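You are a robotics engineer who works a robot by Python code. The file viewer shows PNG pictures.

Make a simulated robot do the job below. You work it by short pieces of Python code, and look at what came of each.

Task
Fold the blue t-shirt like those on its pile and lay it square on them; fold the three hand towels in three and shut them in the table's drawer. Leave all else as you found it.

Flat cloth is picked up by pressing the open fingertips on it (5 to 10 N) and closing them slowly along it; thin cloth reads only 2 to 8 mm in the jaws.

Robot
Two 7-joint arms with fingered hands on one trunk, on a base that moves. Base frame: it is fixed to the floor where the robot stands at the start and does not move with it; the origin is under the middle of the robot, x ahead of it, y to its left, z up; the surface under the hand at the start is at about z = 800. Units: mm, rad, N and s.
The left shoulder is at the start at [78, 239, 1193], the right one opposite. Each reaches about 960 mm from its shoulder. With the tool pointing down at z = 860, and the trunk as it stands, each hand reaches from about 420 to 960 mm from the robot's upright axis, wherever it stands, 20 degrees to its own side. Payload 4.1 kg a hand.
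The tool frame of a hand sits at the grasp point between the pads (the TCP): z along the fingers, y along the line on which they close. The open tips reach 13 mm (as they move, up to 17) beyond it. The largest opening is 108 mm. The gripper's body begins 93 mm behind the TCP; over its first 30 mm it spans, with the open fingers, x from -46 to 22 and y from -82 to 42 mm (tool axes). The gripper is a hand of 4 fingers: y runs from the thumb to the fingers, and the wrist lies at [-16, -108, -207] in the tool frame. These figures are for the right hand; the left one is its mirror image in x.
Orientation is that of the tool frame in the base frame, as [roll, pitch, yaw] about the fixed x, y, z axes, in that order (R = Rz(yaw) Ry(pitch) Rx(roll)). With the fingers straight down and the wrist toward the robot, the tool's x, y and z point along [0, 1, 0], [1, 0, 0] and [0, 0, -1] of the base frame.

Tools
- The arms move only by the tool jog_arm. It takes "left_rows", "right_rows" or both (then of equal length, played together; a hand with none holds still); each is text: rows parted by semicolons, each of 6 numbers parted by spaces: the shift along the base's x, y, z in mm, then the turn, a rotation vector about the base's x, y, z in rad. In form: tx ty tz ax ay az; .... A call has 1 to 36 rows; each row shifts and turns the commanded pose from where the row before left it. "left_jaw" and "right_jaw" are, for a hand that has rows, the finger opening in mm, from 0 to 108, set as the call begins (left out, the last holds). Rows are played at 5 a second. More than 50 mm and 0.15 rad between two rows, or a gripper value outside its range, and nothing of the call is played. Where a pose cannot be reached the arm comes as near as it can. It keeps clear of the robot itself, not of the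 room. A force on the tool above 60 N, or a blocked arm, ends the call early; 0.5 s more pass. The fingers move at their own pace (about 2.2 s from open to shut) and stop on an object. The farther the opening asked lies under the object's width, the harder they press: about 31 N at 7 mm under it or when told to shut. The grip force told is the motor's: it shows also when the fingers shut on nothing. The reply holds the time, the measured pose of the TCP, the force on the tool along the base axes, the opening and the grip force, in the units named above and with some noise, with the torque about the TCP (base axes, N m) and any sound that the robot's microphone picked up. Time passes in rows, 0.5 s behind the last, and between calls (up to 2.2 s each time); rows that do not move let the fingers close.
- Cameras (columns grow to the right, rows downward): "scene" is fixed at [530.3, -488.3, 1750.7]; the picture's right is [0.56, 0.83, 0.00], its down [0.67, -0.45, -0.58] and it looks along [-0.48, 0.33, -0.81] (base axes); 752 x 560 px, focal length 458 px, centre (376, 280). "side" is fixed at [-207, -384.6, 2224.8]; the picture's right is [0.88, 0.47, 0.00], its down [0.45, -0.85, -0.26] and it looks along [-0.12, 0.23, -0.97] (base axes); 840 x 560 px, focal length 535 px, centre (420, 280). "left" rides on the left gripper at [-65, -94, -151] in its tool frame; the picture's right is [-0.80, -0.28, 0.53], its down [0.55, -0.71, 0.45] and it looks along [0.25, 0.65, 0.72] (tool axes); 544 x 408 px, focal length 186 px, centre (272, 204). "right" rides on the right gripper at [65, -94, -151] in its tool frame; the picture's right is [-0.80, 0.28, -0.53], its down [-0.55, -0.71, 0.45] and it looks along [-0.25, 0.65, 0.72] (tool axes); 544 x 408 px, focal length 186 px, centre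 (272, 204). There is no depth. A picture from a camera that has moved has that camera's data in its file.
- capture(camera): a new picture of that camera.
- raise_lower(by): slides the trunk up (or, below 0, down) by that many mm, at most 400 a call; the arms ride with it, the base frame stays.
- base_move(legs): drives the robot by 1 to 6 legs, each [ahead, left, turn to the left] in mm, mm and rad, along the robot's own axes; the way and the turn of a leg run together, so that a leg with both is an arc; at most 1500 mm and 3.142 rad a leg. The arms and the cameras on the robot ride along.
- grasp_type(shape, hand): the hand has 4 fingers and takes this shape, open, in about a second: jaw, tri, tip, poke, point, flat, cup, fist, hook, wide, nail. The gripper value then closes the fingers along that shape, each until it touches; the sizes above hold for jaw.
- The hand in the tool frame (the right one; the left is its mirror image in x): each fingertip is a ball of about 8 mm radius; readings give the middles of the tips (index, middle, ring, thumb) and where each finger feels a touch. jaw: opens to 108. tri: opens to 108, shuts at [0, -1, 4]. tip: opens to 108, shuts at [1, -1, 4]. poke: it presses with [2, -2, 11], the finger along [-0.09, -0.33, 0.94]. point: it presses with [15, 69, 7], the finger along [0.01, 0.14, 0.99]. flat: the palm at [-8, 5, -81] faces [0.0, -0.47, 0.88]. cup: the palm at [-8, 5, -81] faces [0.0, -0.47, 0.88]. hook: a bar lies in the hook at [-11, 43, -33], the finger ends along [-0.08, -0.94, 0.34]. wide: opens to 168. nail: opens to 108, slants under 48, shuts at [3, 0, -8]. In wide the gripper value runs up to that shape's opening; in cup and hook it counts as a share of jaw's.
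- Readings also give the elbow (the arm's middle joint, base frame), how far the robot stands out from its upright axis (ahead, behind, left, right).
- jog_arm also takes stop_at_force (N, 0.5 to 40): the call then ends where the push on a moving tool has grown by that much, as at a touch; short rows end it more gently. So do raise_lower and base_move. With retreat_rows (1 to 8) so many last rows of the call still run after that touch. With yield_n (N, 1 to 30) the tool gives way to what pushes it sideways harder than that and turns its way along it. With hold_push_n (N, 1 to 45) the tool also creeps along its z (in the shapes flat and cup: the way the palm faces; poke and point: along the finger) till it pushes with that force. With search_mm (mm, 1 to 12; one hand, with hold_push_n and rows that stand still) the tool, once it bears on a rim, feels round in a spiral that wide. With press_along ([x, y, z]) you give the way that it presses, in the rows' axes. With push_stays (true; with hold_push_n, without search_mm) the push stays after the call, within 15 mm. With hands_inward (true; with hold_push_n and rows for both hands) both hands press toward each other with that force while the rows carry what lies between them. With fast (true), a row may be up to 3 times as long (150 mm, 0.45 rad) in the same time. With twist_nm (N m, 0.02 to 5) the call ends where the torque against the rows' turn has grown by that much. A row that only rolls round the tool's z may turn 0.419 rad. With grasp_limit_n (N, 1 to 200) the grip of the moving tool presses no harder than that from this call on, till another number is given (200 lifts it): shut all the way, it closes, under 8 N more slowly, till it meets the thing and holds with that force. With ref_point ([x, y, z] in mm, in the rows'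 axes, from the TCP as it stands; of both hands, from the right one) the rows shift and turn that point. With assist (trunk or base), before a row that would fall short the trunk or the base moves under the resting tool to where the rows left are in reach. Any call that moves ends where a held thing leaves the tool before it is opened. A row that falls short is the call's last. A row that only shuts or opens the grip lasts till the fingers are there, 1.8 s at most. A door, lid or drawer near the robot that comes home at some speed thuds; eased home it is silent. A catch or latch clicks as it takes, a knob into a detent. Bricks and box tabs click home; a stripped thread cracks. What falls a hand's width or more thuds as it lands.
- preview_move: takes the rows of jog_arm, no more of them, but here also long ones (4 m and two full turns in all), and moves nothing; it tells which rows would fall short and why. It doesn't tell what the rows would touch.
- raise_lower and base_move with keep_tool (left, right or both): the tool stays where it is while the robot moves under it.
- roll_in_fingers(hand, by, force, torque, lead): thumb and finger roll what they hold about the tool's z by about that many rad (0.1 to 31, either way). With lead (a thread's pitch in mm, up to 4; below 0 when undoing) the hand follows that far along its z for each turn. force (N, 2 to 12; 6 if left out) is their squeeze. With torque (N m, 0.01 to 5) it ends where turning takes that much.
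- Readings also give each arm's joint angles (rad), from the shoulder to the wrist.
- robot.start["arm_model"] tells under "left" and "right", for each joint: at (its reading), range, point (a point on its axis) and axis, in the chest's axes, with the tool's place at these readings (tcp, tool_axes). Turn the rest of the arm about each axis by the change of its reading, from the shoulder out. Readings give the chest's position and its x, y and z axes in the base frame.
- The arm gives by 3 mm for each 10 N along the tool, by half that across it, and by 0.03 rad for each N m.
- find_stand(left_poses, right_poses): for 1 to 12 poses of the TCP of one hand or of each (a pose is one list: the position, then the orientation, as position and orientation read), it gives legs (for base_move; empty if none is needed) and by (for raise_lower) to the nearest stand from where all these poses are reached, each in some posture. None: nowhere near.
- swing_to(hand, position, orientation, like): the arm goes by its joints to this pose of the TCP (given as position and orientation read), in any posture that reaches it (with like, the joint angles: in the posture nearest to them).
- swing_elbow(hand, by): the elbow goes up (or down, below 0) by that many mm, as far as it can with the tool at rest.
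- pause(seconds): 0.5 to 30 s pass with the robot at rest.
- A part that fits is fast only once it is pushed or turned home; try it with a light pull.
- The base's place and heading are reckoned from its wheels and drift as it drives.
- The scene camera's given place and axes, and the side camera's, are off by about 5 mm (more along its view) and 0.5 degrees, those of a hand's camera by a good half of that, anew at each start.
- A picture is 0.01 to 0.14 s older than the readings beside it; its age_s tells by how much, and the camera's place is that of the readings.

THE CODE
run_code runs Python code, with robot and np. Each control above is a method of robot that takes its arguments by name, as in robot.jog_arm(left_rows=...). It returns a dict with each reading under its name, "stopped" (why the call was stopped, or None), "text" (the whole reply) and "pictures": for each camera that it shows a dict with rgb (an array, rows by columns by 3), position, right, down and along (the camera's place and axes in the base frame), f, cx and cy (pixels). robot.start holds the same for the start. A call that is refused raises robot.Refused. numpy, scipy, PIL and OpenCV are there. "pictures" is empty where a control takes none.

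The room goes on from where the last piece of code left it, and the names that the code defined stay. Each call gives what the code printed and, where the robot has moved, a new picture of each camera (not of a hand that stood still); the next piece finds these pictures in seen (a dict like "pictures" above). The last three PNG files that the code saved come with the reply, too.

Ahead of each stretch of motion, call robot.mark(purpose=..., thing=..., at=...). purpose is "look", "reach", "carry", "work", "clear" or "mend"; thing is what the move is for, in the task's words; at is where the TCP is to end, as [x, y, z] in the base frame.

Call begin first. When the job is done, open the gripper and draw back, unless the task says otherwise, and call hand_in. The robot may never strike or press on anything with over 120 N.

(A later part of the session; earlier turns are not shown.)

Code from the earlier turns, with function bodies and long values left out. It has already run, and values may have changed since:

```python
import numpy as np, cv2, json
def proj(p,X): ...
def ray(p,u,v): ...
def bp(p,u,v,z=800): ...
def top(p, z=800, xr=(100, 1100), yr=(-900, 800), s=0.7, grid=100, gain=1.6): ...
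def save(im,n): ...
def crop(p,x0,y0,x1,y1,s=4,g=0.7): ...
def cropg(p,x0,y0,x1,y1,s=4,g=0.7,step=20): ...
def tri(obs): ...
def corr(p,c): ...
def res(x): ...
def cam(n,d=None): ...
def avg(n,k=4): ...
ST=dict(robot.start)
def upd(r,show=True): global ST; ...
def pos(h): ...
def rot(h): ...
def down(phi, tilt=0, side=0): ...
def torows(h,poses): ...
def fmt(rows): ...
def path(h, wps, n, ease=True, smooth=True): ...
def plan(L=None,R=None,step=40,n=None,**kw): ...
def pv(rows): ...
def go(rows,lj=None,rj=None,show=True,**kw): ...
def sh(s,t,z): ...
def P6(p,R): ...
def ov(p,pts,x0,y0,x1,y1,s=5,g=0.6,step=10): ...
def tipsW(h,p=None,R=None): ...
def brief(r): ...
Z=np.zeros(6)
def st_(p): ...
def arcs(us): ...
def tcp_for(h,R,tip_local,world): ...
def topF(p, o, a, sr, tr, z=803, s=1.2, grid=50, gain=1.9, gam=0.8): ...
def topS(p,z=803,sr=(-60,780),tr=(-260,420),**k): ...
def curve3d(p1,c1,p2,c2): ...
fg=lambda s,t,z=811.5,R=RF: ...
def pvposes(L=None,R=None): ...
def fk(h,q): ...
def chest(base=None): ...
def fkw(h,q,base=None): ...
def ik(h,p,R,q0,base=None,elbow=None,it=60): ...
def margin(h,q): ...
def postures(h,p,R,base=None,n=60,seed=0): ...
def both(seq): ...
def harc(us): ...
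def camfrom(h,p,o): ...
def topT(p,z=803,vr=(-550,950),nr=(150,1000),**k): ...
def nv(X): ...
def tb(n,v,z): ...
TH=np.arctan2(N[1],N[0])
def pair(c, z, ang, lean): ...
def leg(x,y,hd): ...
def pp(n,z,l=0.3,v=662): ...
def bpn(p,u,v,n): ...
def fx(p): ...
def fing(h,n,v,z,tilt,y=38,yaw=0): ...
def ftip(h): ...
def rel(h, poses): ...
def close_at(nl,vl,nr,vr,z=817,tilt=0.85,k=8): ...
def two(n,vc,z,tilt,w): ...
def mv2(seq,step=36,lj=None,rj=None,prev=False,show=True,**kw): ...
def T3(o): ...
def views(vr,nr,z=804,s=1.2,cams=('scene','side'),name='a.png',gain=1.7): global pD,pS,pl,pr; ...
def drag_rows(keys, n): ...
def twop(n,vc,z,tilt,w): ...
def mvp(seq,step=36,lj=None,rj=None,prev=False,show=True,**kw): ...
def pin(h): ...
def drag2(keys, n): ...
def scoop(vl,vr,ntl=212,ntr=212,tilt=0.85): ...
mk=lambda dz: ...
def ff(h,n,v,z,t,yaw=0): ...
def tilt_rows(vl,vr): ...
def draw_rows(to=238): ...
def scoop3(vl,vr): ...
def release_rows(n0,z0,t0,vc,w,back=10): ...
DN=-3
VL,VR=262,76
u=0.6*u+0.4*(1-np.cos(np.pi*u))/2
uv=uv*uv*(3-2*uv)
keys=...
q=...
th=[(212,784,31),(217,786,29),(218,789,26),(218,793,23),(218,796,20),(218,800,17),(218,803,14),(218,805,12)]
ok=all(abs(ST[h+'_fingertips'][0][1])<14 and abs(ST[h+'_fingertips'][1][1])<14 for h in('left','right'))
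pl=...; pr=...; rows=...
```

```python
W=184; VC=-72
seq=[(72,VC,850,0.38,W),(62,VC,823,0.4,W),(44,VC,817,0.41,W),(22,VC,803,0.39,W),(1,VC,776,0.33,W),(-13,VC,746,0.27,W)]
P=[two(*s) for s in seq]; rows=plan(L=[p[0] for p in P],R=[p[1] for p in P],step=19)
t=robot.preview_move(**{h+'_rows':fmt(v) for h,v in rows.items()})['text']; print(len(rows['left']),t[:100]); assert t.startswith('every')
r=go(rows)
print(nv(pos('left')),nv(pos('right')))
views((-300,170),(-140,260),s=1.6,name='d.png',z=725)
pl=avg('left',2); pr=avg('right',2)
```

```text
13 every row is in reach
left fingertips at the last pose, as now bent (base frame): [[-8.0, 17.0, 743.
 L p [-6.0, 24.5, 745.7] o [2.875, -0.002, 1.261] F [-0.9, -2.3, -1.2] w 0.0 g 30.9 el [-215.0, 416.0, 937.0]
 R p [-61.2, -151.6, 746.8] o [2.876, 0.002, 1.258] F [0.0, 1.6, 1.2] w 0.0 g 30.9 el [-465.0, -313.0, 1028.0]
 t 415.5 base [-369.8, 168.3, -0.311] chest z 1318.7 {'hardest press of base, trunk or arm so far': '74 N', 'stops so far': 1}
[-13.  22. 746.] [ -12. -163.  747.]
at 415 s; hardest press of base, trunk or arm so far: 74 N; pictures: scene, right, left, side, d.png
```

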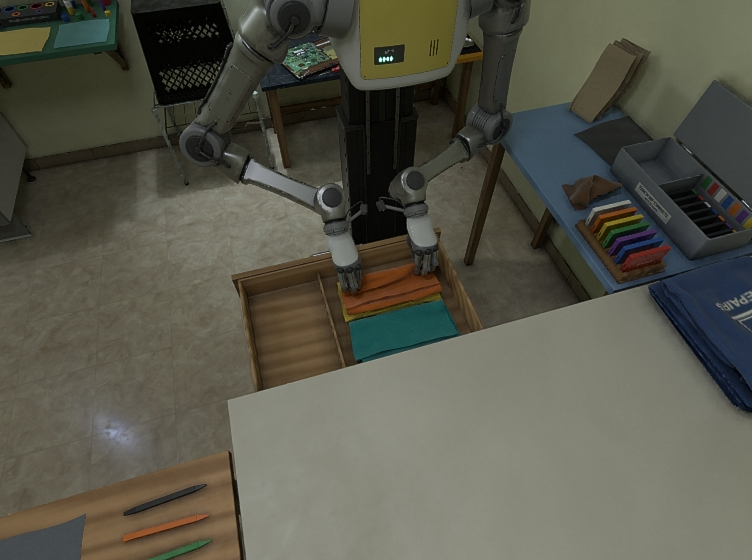

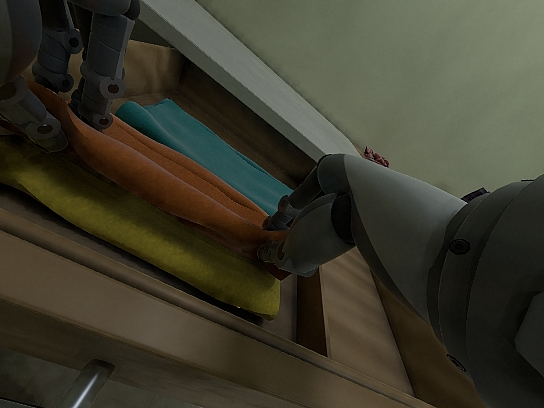

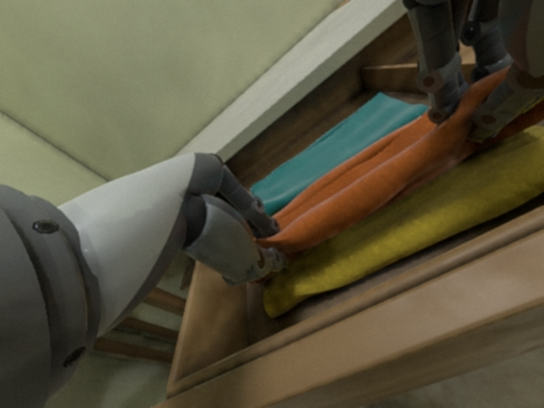

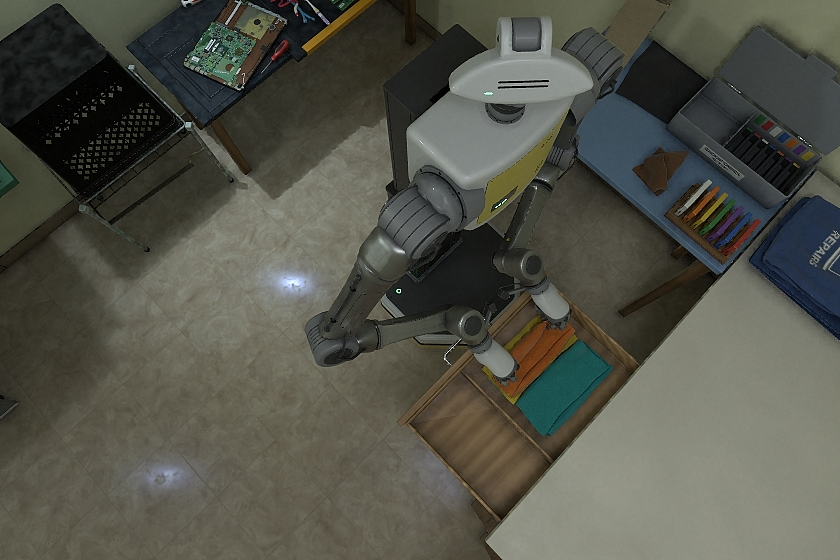

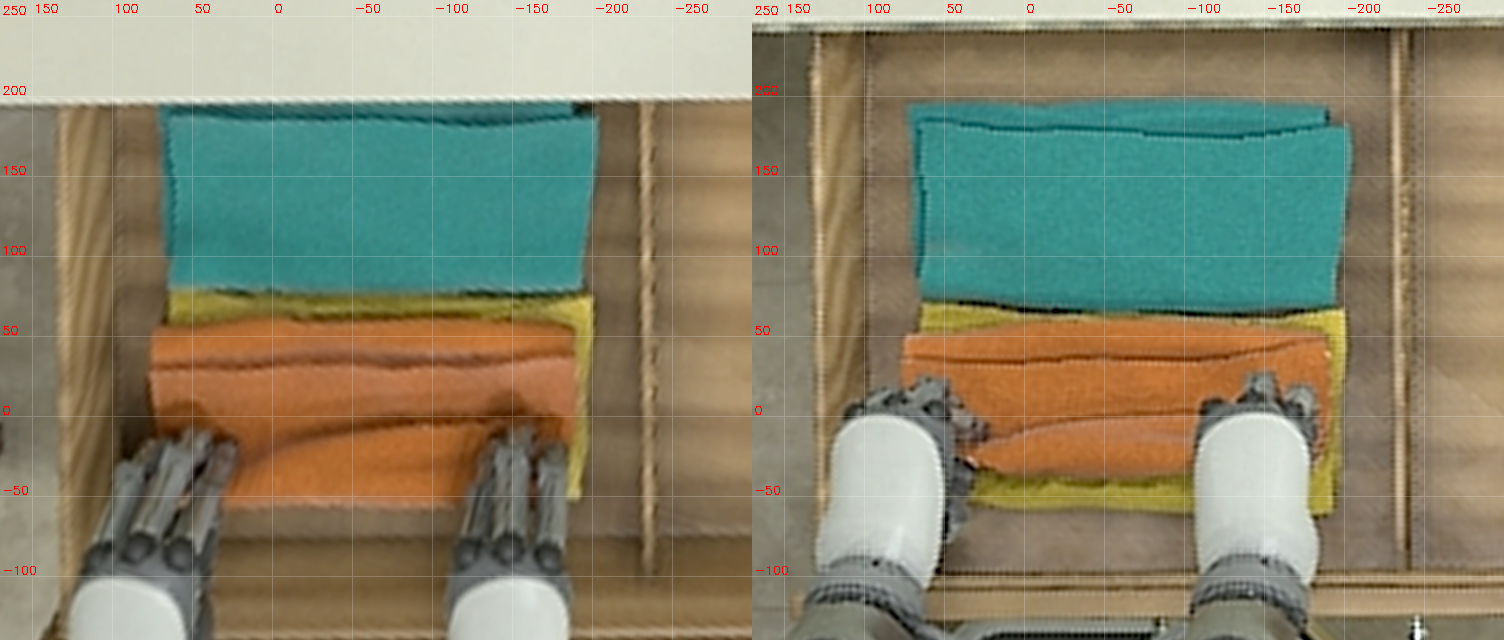

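```python
keys=[(-17,747,.27),(-20,749,.27),(-21,751,.27),(-22,754,.27),(-24,758,.26),(-26,765,.25),(-26,777,.24),(-24,797,.22),(-20,823,.2),(-16,850,.2)]
P=[two(n,-72,z,t,184) for n,z,t in keys]
rows={'left':torows('left',[p[0] for p in P]),'right':torows('right',[p[1] for p in P])}
robot.mark(purpose='clear',thing='orange hand towel',at=P[-1][0][0].round().tolist())
r=go(rows,lj=48,rj=48)
views((-300,170),(-140,260),s=1.6,name='d.png',z=725)
pl=avg('left',3); pr=avg('right',3)
save(np.hstack([cropg(pl,250,120,544,408,3,g=0.6),cropg(pr,0,120,294,408,3,g=0.5)]),'c.png')
```

```text
L p [-9.4, 24.3, 850.7] o [2.936, -0.002, 1.26] F [-1.4, -1.2, -0.1] w 48.6 g 0.1 el [-216.0, 399.0, 936.0]
 R p [-65.0, -151.7, 849.8] o [2.946, -0.002, 1.267] F [-0.8, 0.4, 0.2] w 49.0 g 0.0 el [-453.0, -351.0, 1059.0]
 t 418.0 base [-369.8, 168.3, -0.311] chest z 1319.2 {'hardest press of base, trunk or arm so far': '74 N', 'stops so far': 1}
at 418 s; hardest press of base, trunk or arm so far: 74 N; pictures: scene, right, left, side, d.png, c.png
```

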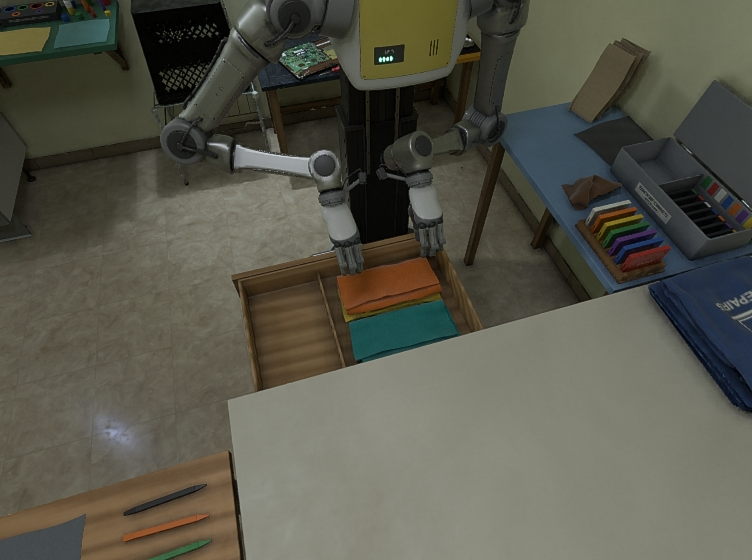

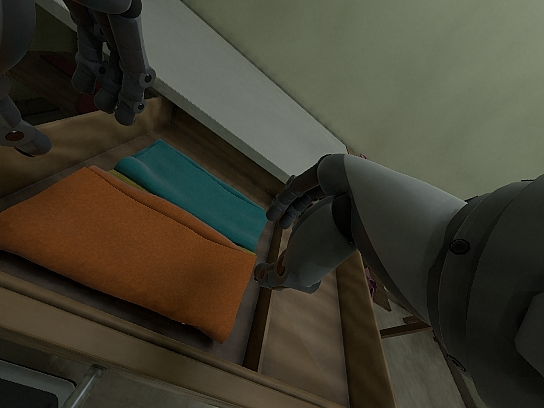

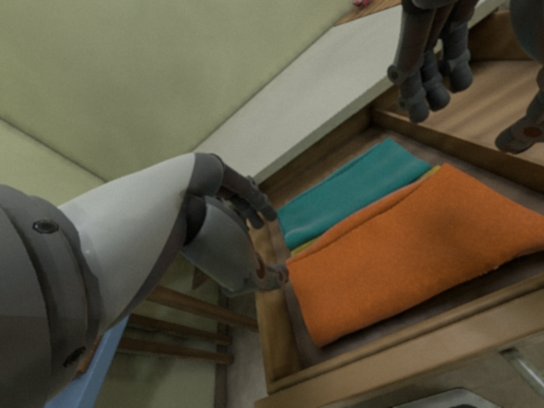

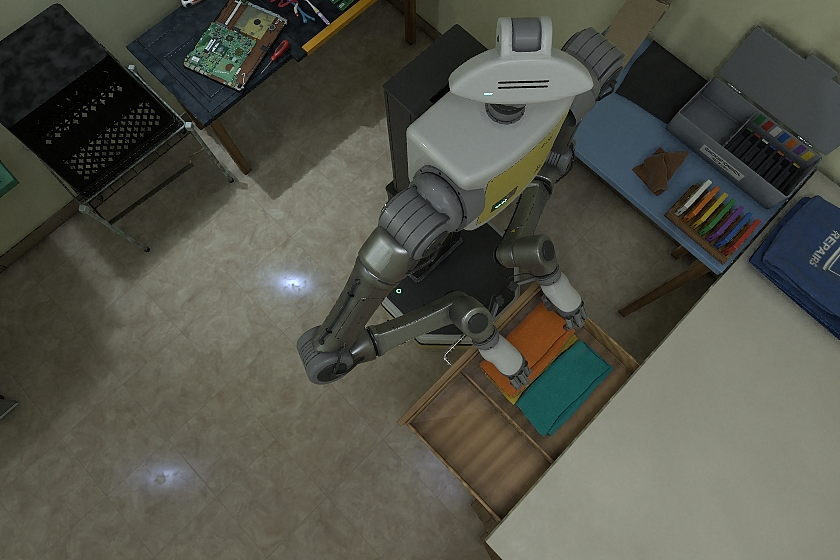

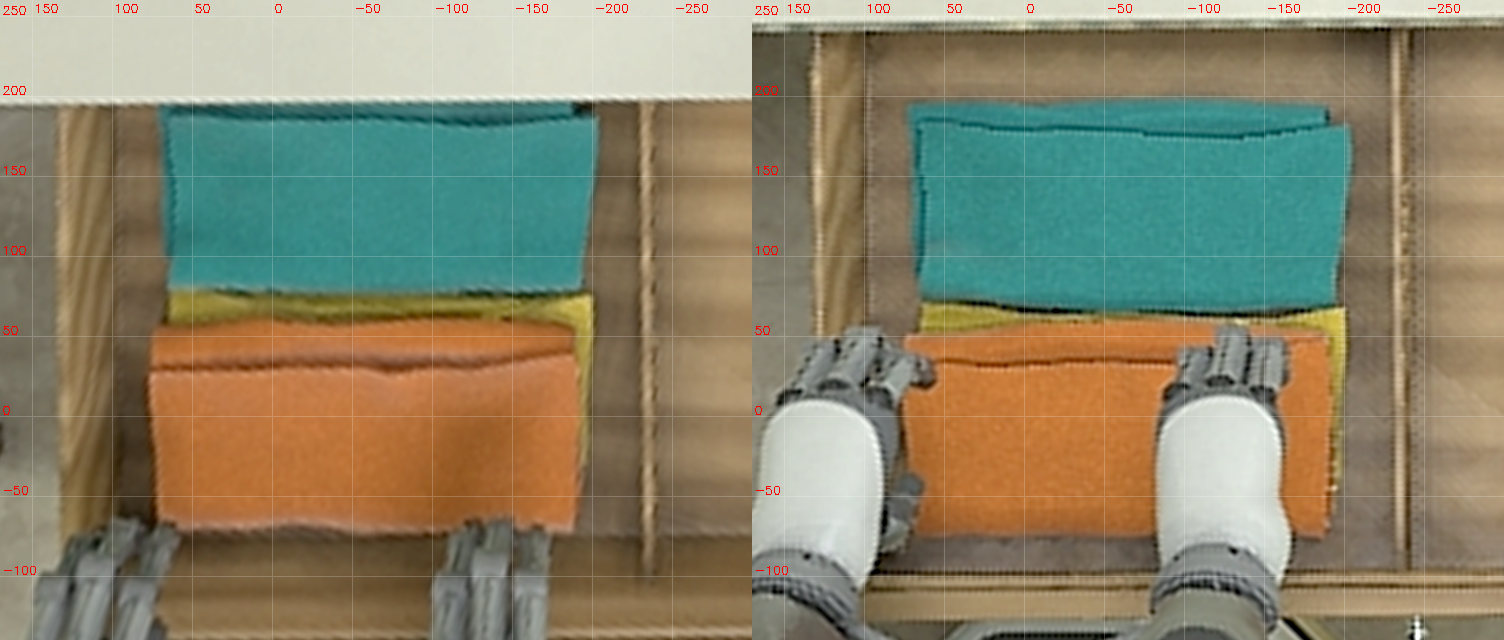

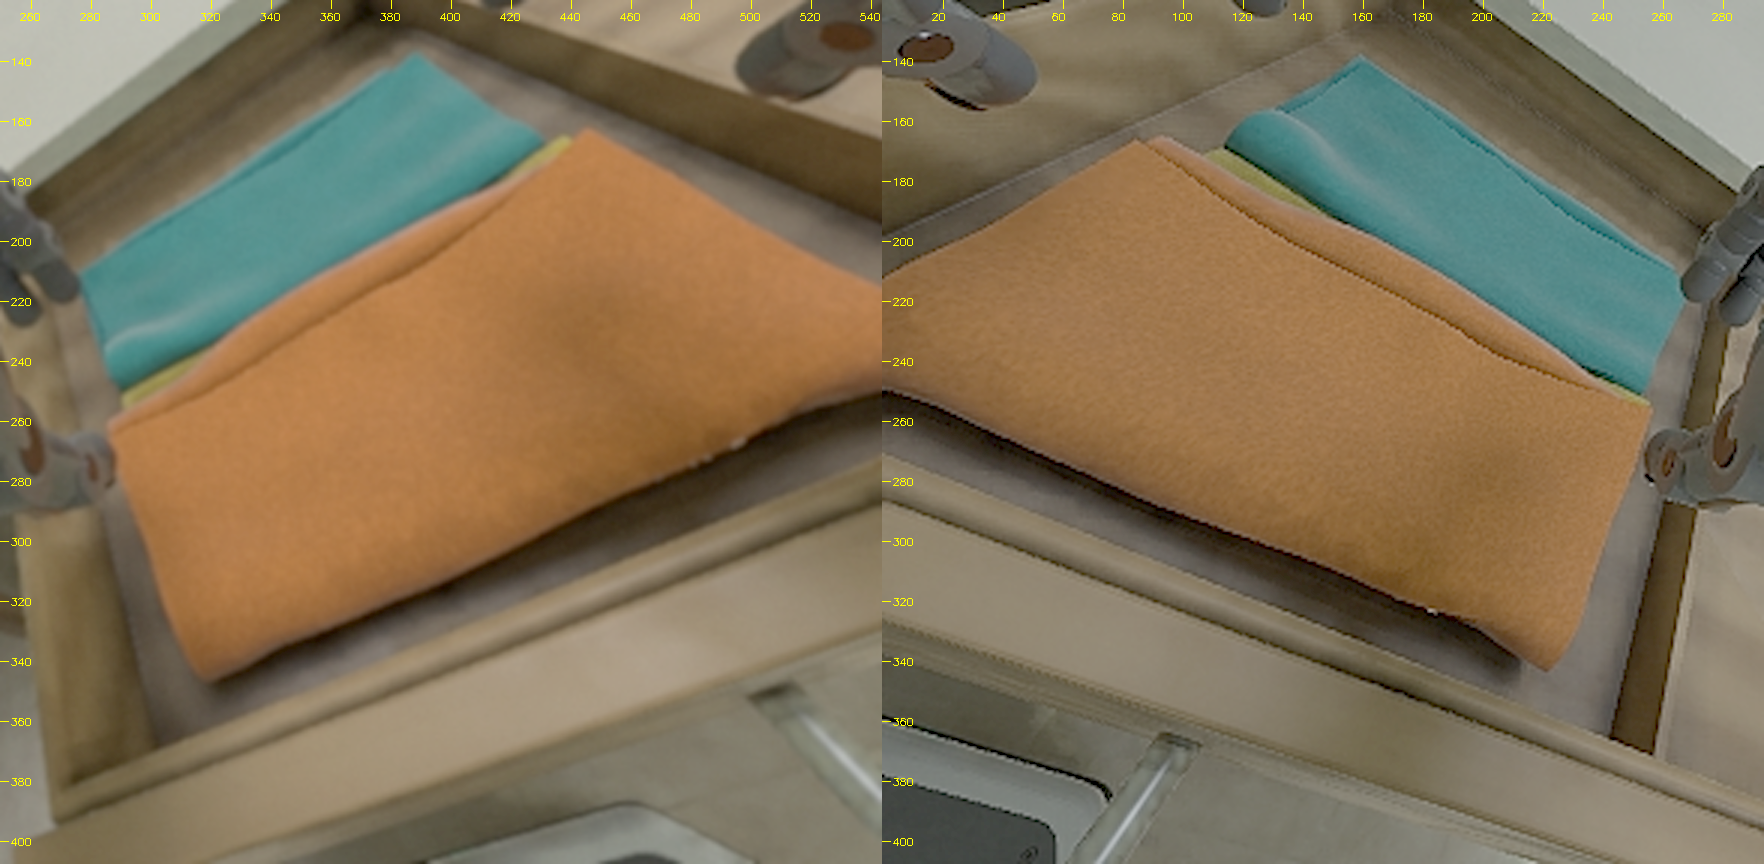

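```python
print(pos('left'),pos('right'),nv(pos('left')),nv(pos('right')))
from PIL import Image
for c in ('scene','side','right'):
    p=robot.capture(camera=c)['pictures'][c]
    Image.fromarray(p['rgb']).save(f'now_{c}.png')
```

```text
[ -9.4  24.3 850.7] [ -65.  -151.7  849.8] [-16.  20. 851.] [ -16. -164.  850.]
at 418 s; hardest press of base, trunk or arm so far: 74 N; pictures: now_scene.png, now_side.png, now_right.png
```

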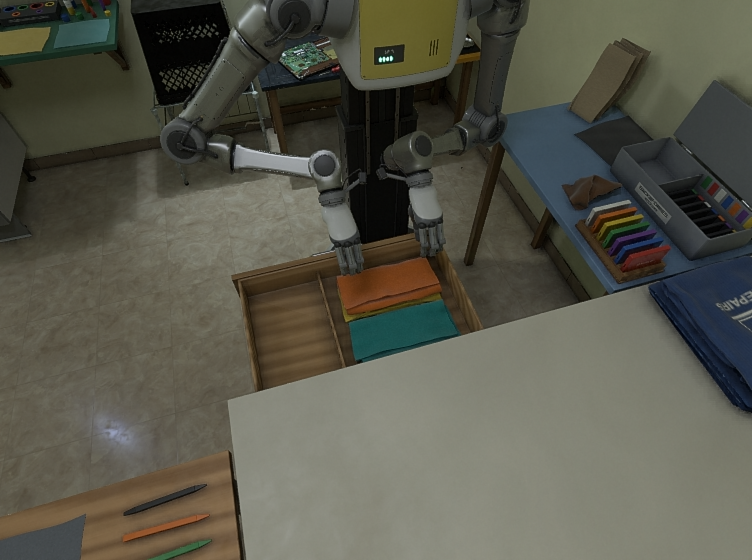

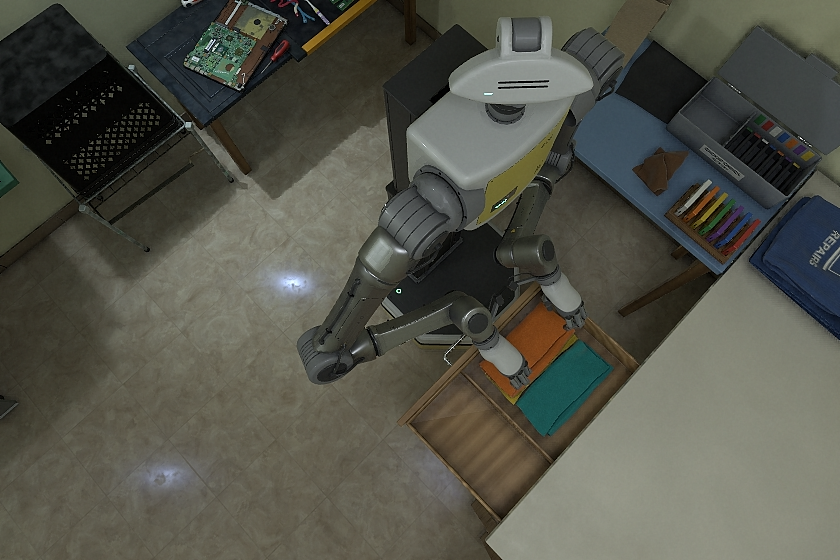

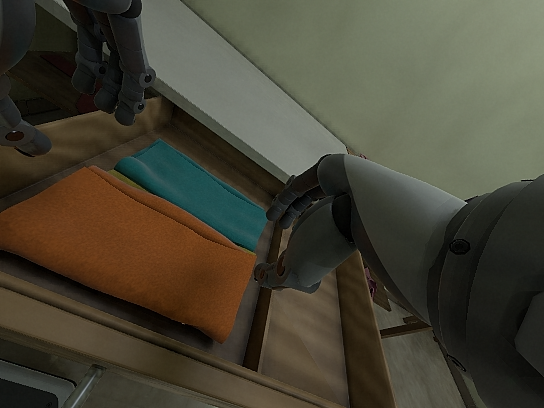

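```python
import inspect
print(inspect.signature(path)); print(ST.keys())
for tilt in (1.1,0.9,0.7):
    Rg=down(TH,tilt=tilt)
    a=Rg.apply([0,0,1])
    G=tb(-151,-168,725)
    pre=G-55*a
    print(tilt,nv(pre))
    rows=plan(R=[(tb(-140,-168,850),down(TH,tilt=0.2+0.6*(tilt-0.2))),(pre+tb(-5,0,35),Rg),(pre,Rg),(G,Rg),(G+tb(360,0,0),Rg)],step=48)
    try: pv(rows)
    except Exception as e: print(e)
print({k:v for k,v in ST.items() if k not in('pictures','text')})
```

```text
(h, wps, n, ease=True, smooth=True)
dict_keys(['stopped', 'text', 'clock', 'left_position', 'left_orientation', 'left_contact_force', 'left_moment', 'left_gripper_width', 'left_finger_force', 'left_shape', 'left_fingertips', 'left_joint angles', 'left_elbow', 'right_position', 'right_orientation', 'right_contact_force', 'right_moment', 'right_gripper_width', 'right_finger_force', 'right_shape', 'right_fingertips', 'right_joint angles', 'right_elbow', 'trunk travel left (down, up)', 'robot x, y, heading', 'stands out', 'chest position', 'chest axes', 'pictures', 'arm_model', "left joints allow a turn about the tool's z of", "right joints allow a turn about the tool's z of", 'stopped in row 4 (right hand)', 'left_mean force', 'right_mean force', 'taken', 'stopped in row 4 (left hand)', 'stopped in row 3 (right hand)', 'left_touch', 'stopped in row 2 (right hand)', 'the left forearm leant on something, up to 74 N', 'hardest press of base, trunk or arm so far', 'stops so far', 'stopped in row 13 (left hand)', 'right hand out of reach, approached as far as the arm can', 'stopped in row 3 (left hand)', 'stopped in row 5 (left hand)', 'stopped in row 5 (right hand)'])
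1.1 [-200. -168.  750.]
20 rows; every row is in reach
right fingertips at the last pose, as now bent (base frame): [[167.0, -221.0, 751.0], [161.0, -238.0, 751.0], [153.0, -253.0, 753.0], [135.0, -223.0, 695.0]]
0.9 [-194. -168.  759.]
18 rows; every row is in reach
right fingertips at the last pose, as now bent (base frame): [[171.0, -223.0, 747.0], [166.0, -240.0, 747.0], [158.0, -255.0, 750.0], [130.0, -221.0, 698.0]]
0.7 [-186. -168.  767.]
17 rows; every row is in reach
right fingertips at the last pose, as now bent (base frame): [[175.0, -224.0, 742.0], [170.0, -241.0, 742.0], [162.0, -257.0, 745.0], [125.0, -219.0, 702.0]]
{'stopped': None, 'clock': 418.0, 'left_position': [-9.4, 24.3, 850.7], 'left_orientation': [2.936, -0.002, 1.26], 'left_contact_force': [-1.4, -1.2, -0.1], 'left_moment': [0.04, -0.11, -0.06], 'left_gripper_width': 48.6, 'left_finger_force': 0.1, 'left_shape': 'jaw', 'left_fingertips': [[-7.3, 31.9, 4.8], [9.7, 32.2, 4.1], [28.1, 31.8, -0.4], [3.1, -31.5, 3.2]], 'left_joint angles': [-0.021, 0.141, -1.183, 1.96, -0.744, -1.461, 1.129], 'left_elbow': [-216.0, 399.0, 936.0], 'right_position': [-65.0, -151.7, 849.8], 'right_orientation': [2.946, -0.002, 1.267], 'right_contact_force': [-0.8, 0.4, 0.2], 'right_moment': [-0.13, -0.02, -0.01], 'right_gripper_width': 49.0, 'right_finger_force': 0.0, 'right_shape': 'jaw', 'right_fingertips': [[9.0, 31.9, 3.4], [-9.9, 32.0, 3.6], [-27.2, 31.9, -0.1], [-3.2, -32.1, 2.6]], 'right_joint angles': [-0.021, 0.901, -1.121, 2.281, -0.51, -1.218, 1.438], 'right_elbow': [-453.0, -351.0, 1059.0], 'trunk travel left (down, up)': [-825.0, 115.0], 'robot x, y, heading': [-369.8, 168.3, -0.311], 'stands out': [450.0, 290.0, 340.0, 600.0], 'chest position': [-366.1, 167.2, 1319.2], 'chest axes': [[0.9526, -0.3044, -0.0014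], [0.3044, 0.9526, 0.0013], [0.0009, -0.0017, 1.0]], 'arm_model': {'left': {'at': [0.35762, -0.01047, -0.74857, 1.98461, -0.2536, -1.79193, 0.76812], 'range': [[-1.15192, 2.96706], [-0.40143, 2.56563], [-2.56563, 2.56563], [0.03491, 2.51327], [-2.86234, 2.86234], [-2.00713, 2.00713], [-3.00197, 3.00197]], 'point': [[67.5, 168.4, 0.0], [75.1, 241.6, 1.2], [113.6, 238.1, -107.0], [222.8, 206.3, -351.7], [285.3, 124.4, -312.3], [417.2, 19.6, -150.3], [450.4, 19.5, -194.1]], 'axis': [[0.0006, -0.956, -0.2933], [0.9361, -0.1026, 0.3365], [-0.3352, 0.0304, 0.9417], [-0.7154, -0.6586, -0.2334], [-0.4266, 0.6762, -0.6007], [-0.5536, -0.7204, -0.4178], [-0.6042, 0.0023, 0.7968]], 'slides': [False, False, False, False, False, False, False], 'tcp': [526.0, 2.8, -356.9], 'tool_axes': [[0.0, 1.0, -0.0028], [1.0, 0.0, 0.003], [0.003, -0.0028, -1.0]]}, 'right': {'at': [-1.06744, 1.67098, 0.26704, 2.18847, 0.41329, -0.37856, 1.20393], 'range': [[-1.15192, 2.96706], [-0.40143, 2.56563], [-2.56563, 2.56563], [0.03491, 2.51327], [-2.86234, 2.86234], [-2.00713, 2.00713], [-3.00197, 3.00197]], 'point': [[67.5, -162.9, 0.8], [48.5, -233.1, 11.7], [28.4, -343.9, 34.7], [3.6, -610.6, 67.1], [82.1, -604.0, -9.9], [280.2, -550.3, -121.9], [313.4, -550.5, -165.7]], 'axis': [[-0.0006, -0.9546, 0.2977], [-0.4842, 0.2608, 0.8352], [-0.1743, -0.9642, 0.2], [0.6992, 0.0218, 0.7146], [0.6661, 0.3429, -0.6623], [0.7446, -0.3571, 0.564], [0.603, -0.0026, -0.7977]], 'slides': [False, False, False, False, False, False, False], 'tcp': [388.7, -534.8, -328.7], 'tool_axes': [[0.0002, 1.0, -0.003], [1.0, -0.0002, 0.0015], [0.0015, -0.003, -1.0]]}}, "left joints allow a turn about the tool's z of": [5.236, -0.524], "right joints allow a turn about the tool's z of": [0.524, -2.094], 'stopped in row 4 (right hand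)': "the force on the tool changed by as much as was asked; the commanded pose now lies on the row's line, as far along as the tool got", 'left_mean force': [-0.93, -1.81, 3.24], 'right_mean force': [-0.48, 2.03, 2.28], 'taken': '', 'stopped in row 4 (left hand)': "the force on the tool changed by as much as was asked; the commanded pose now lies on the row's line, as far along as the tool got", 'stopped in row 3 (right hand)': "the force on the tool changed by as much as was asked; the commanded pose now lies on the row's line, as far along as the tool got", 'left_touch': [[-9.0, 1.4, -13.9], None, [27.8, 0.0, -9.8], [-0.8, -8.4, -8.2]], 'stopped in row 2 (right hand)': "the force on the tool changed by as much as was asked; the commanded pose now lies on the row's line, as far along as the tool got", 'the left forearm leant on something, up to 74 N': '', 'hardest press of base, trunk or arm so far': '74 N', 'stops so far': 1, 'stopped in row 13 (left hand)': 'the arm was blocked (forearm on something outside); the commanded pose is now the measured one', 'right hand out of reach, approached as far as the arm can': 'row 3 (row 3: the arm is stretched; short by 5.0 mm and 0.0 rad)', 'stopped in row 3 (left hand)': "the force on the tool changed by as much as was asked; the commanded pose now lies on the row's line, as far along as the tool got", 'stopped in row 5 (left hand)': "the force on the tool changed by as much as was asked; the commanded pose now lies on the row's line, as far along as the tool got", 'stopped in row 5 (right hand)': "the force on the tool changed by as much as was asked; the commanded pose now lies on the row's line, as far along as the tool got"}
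at 418 s; hardest press of base, trunk or arm so far: 74 N; pictures: scene, side
```

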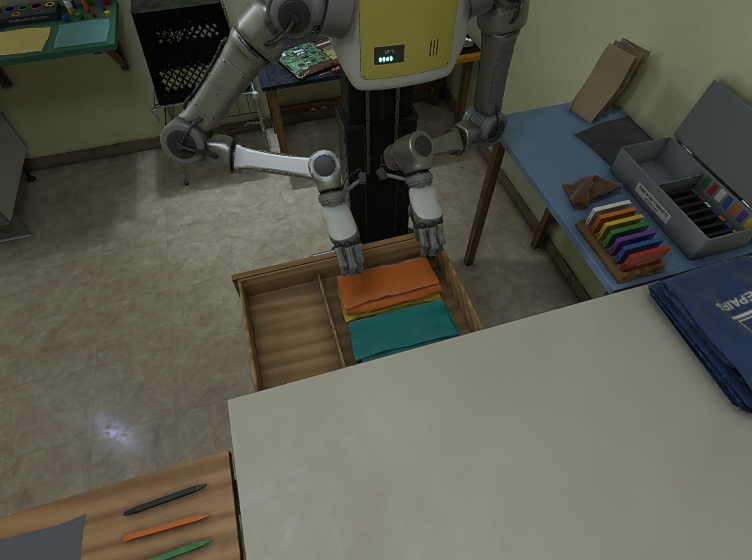

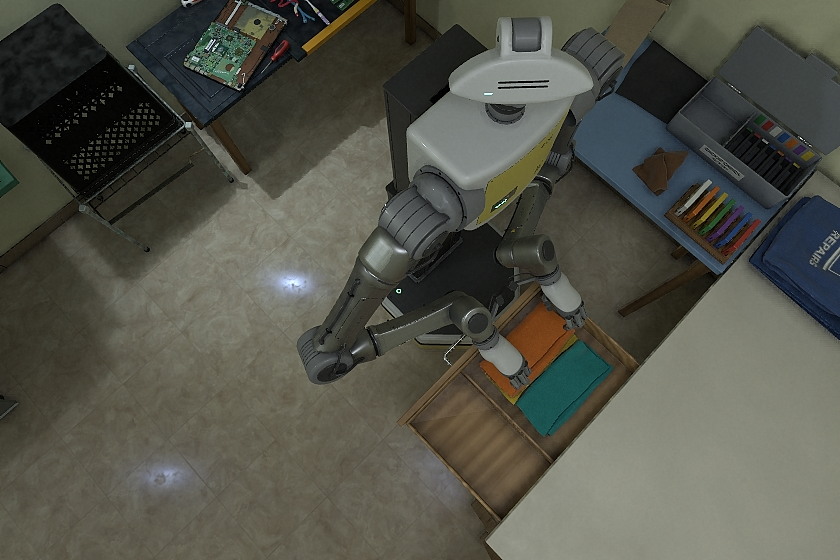

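```python
Rg=down(TH,tilt=1.1); ag=Rg.apply([0,0,1])
G=tb(-151,-168,726); pre=G-50*ag
wps=[(tb(-140,-168,845),down(TH,tilt=0.7)),(pre+tb(-8,0,35),down(TH,tilt=1.05)),(pre,Rg)]
rows=plan(R=wps,step=40)
p=pos('right').copy()
for r in rows['right']:
    p=p+r[:3]; print(nv(p),end=' ')
print(); pv(rows)
robot.mark(purpose='reach',thing="the drawer's handle",at=[float(x) for x in G.round()])
r=go(rows,rj=36)
print(nv(pos('right')))
```

```text
[ -37. -165.  850.] [ -63. -166.  849.] [ -92. -167.  848.] [-121. -168.  847.] [-149. -168.  843.] [-180. -168.  825.] [-200. -168.  799.] [-203. -168.  775.] [-196. -168.  749.] 
9 rows; every row is in reach
right fingertips at the last pose, as now bent (base frame): [[-219.0, -98.0, 775.0], [-224.0, -115.0, 775.0], [-233.0, -131.0, 777.0], [-250.0, -100.0, 718.0]]
 L p [-9.6, 24.5, 850.4] o [2.936, -0.002, 1.26] F [-1.5, -0.4, -0.2] w 48.6 g 0.2 el [-216.0, 398.0, 935.0]
 R p [-238.2, -99.9, 748.4] o [2.037, 0.0, 1.26] F [-2.0, 0.5, -0.5] w 35.7 g 0.1 el [-549.0, -228.0, 1009.0]
 t 420.8 base [-369.8, 168.3, -0.311] chest z 1318.5 {'hardest press of base, trunk or arm so far': '74 N', 'stops so far': 1}
[-197. -168.  748.]
at 421 s; hardest press of base, trunk or arm so far: 74 N; pictures: scene, right, side
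```

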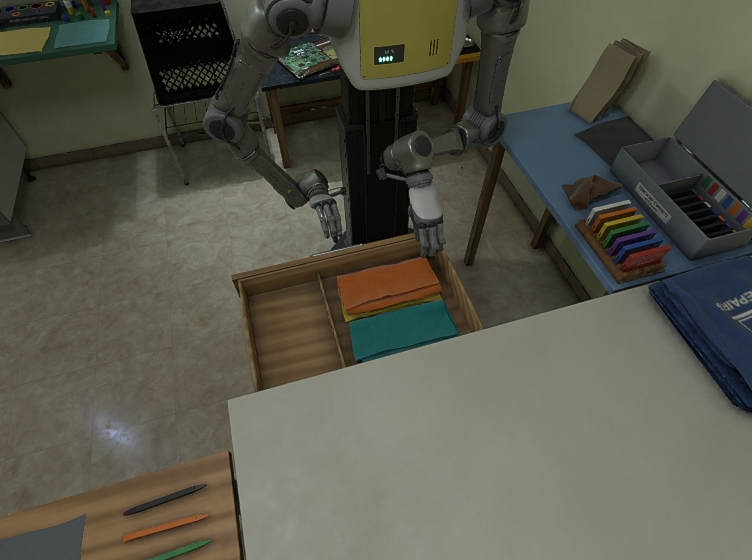

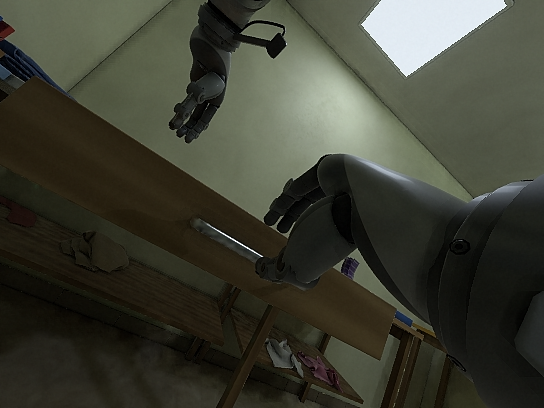

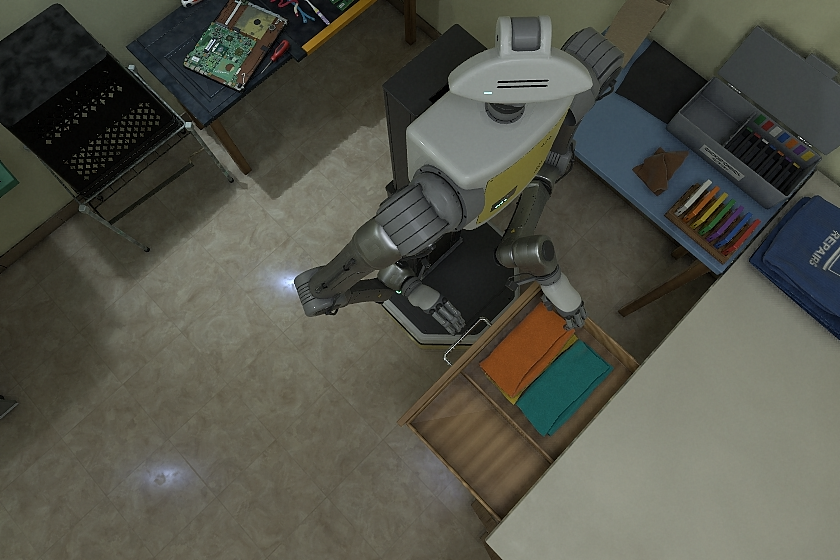

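```python
from PIL import Image, ImageDraw
p=seen['right']
def prj(p,X):
    d=np.array(X)-np.array(p['position'])
    z=d@np.array(p['along'])
    return (p['cx']+p['f']*(d@np.array(p['right']))/z, p['cy']+p['f']*(d@np.array(p['down']))/z)
im=Image.fromarray(np.clip(p['rgb']*1.8,0,255).astype('uint8')).resize((544*3,408*3),Image.BICUBIC)
d=ImageDraw.Draw(im)
for v in range(-240,-80,10):
    u,w=prj(p,tb(-151,v,727)); d.ellipse([3*u-2,3*w-2,3*u+2,3*w+2],fill='red')
for v in range(-430,120,20):
    u,w=prj(p,tb(-121,v,770)); d.ellipse([3*u-2,3*w-2,3*u+2,3*w+2],fill='lime')
im.crop((0,200,1300,1150)).save('h.png')
```

```text
at 421 s; hardest press of base, trunk or arm so far: 74 N; pictures: h.png
```

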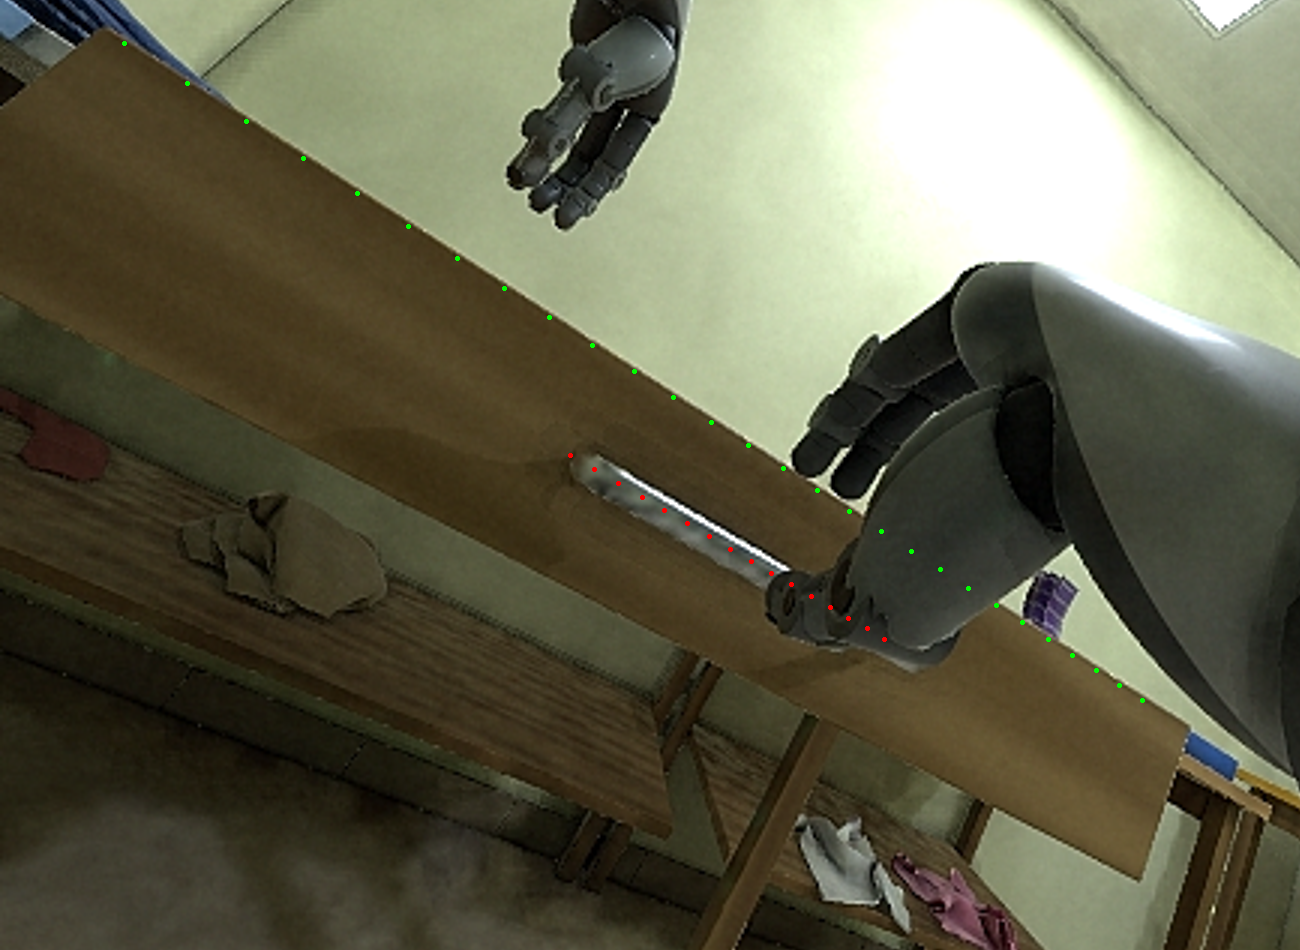

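```python
G=tb(-152,-168,726)
robot.mark(purpose='reach',thing="the drawer's handle",at=[float(x) for x in G.round()])
rows=plan(R=[(G,Rg)],n=4)
r=go(rows,rj=32)
if r['stopped'] is None and np.linalg.norm(r['right_contact_force'])<8:
    r=go({'right':[Z,Z]},rj=0,grasp_limit_n=25)
print(r['text'][:900]); print(nv(pos('right')))
```

```text
L p [-9.4, 24.4, 850.3] o [2.936, -0.002, 1.26] F [-1.4, -0.5, -0.6] w 48.6 g 0.0 el [-216.0, 398.0, 935.0]
 R p [-196.1, -114.2, 725.4] o [2.044, -0.003, 1.259] F [-2.6, 1.6, -1.4] w 29.6 g 0.1 el [-519.0, -226.0, 994.0]
 t 422.1 base [-369.8, 168.3, -0.311] chest z 1318.6 {'hardest press of base, trunk or arm so far': '74 N', 'stops so far': 1}
 L p [-8.9, 24.2, 850.3] o [2.936, -0.002, 1.26] F [-0.7, -0.4, -1.0] w 48.6 g 0.0 el [-216.0, 398.0, 935.0]
 R p [-193.8, -115.0, 723.2] o [2.042, -0.001, 1.263] F [-0.5, 1.4, -8.6] w 2.0 g 24.9 el [-517.0, -225.0, 993.0]
 t 424.0 base [-369.7, 168.3, -0.311] chest z 1318.4 {'left_mean force': [-0.98, -0.47, -0.92], 'right_mean force': [-2.28, 1.76, -3.05], 'right_touch': [[3.3, 0.1, -3.1], [-8.0, -0.9, -1.7], [-28.0, 0.7, -5.3], [0.9, -8.5, -6.6]], 'hardest press of base, trunk or arm so far': '74 N', 'stops so far': 1}
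clock: 424.0
left_position: [-8.9, 24.2, 850.3]
left_orientation: [2.936, -0.002, 1.26]
left_contact_force: [-0.7, -0.4, -1.0]
left_mean force: [-0.98, -0.47, -0.92]
left_moment: [-0.04, -0.06, 0.0]
left_gripper_width: 48.6
left_finger_force: 0.0
left_shape: jaw
left_fingertips: [[-7.3, 31.9, 4.8], [9.7, 32.2, 4.1], [28.1, 31.8, -0.4], [3.1, -31.5, 3.2]]
left_joint angles: [-0.019, 0.14, -1.183, 1.96, -0.744, -1.463, 1.129]
left_elbow: [-216.0, 398.0, 935.0]
right_position: [-193.8, -115.0, 723.2]
right_orientation: [2.042, -0.001, 1.263]
right_contact_force: [-0.5, 1.4, -8.6]
right_mean force: [-2.28, 1.76, -3.05]
right_moment: [-0.01, -0.23, 0.17]
right_gripper_width: 2.0
right_finger_force: 24.9
right_shape: jaw
right_fingertips: [[3.8, 1.0, 1.9], [-10.2, 0.2, 1.7], [-27.4, 2.1, -0.5], [1.2, -10.8, 2.5]]
right_touch: [[3.3, 0.1, -3.1], [-8.0, -0.9, -1.7], [-28.0, 0.7, -5.3], [0.9, -8.
[-150. -168.  723.]
at 424 s; hardest press of base, trunk or arm so far: 74 N; pictures: scene, right, side
```

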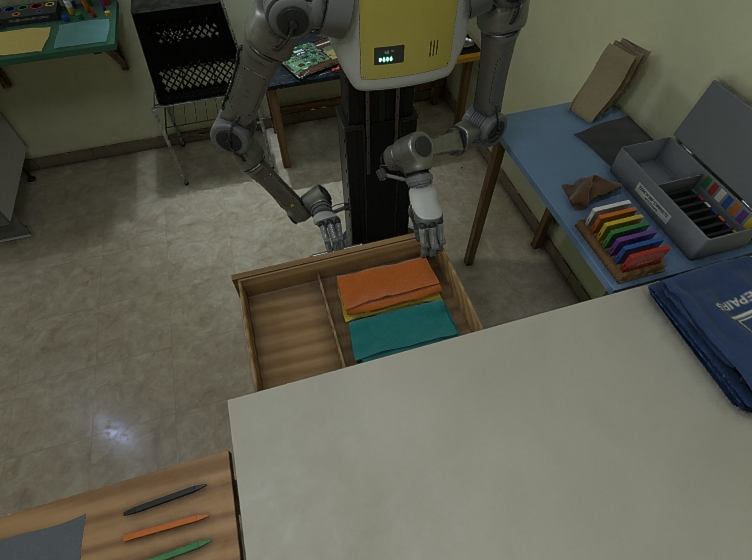

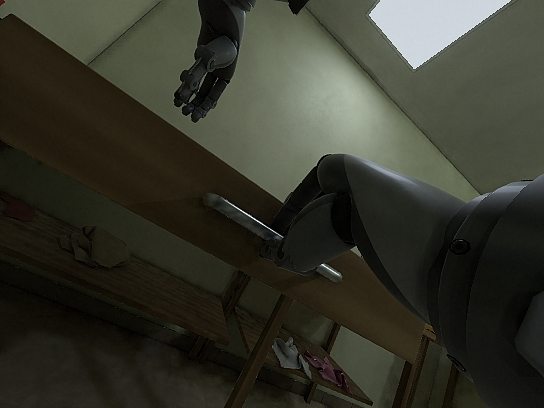

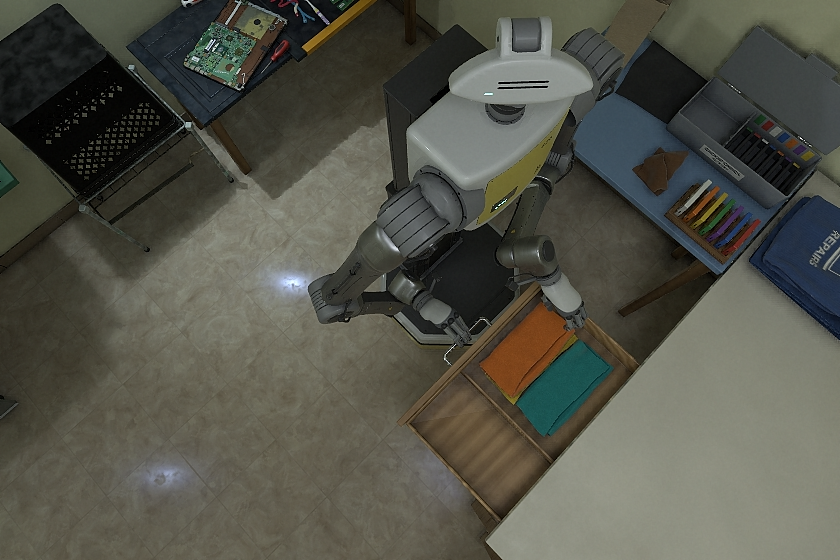

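```python
robot.mark(purpose='work',thing="the table's drawer",at=[float(x) for x in tb(209,-168,724).round()])
k=17
s=np.linspace(0,1,k+1); s=s*s*(3-2*s); ds=np.diff(s)*330
rows={'right':[np.r_[tb(d,0,-2/k),0,0,0] for d in ds]}
pv(rows)
r=go(rows)
print(nv(pos('right')), r['stopped'], r.get('right_touch'))
```

```text
17 rows; every row is in reach
right fingertips at the last pose, as now bent (base frame): [[121.0, -212.0, 724.0], [117.0, -225.0, 723.0], [111.0, -241.0, 726.0], [116.0, -213.0, 714.0]]
 L p [-9.1, 24.3, 850.1] o [2.936, -0.002, 1.26] F [-1.0, -0.9, -0.8] w 48.6 g 0.0 el [-217.0, 399.0, 935.0]
 R p [118.5, -213.4, 721.8] o [2.04, -0.004, 1.261] F [-3.8, 4.4, -6.1] w 1.4 g 25.0 el [-307.0, -239.0, 974.0]
 t 427.9 base [-369.7, 168.3, -0.311] chest z 1318.5 {'right_touch': [None, None, None, [2.0, -10.9, -17.9]], 'hardest press of base, trunk or arm so far': '74 N', 'stops so far': 1}
[ 178. -167.  722.] None [None, None, None, [2.0, -10.9, -17.9]]
at 428 s; hardest press of base, trunk or arm so far: 74 N; pictures: scene, right, side
```

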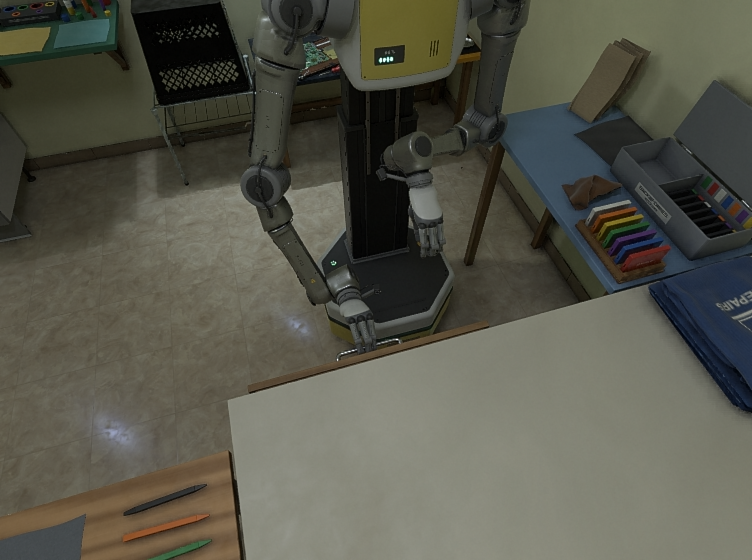

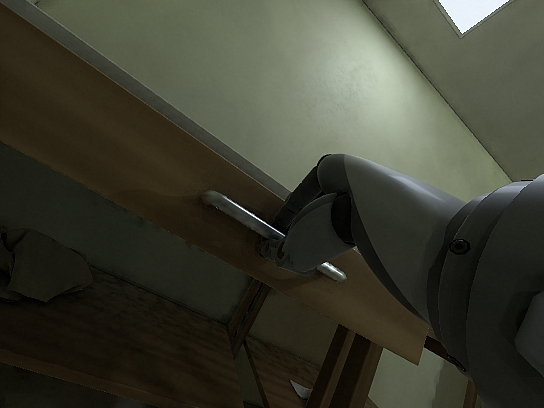

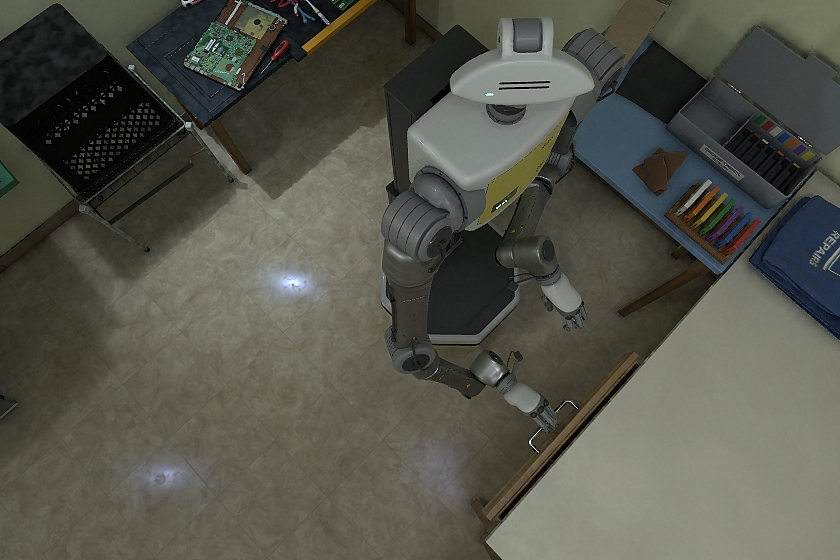

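```python
robot.mark(purpose='work',thing="the table's drawer",at=[float(x) for x in tb(216,-168,722).round()])
rows={'right':[np.r_[tb(5,0,0),0,0,0]]*11}
r=go(rows,stop_at_force=10)
print(nv(pos('right')), r['stopped'], r.get('right_touch'))
print([l for l in r['text'].split('\n') if 'sound' in l or 'heard' in l or 'stopped' in l])
```

```text
STOPPED: stopped in row 11 (right hand): the held thing left the tool; the commanded pose is now the measured one
 L p [-8.7, 24.1, 850.0] o [2.936, -0.002, 1.26] F [-2.3, -1.0, -1.1] w 48.6 g 0.0 el [-217.0, 399.0, 936.0]
 R p [165.1, -228.9, 720.1] o [2.033, -0.003, 1.263] F [-1.0, -0.6, -8.9] w 1.4 g 25.5 el [-262.0, -225.0, 979.0]
 t 430.6 base [-369.6, 168.2, -0.311] chest z 1318.6 {'right_touch': [None, None, None, [1.5, -10.2, -20.7]], 'heard': 'thud', 'hardest press of base, trunk or arm so far': '74 N', 'stops so far': 1}
[ 227. -168.  720.] stopped in row 11 (right hand): the held thing left the tool; the commanded pose is now the measured one [None, None, None, [1.5, -10.2, -20.7]]
['heard: thud', 'stopped in row 11 (right hand): the held thing left the tool; the commanded pose is now the measured one']
at 431 s; hardest press of base, trunk or arm so far: 74 N; pictures: scene, right, side
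```

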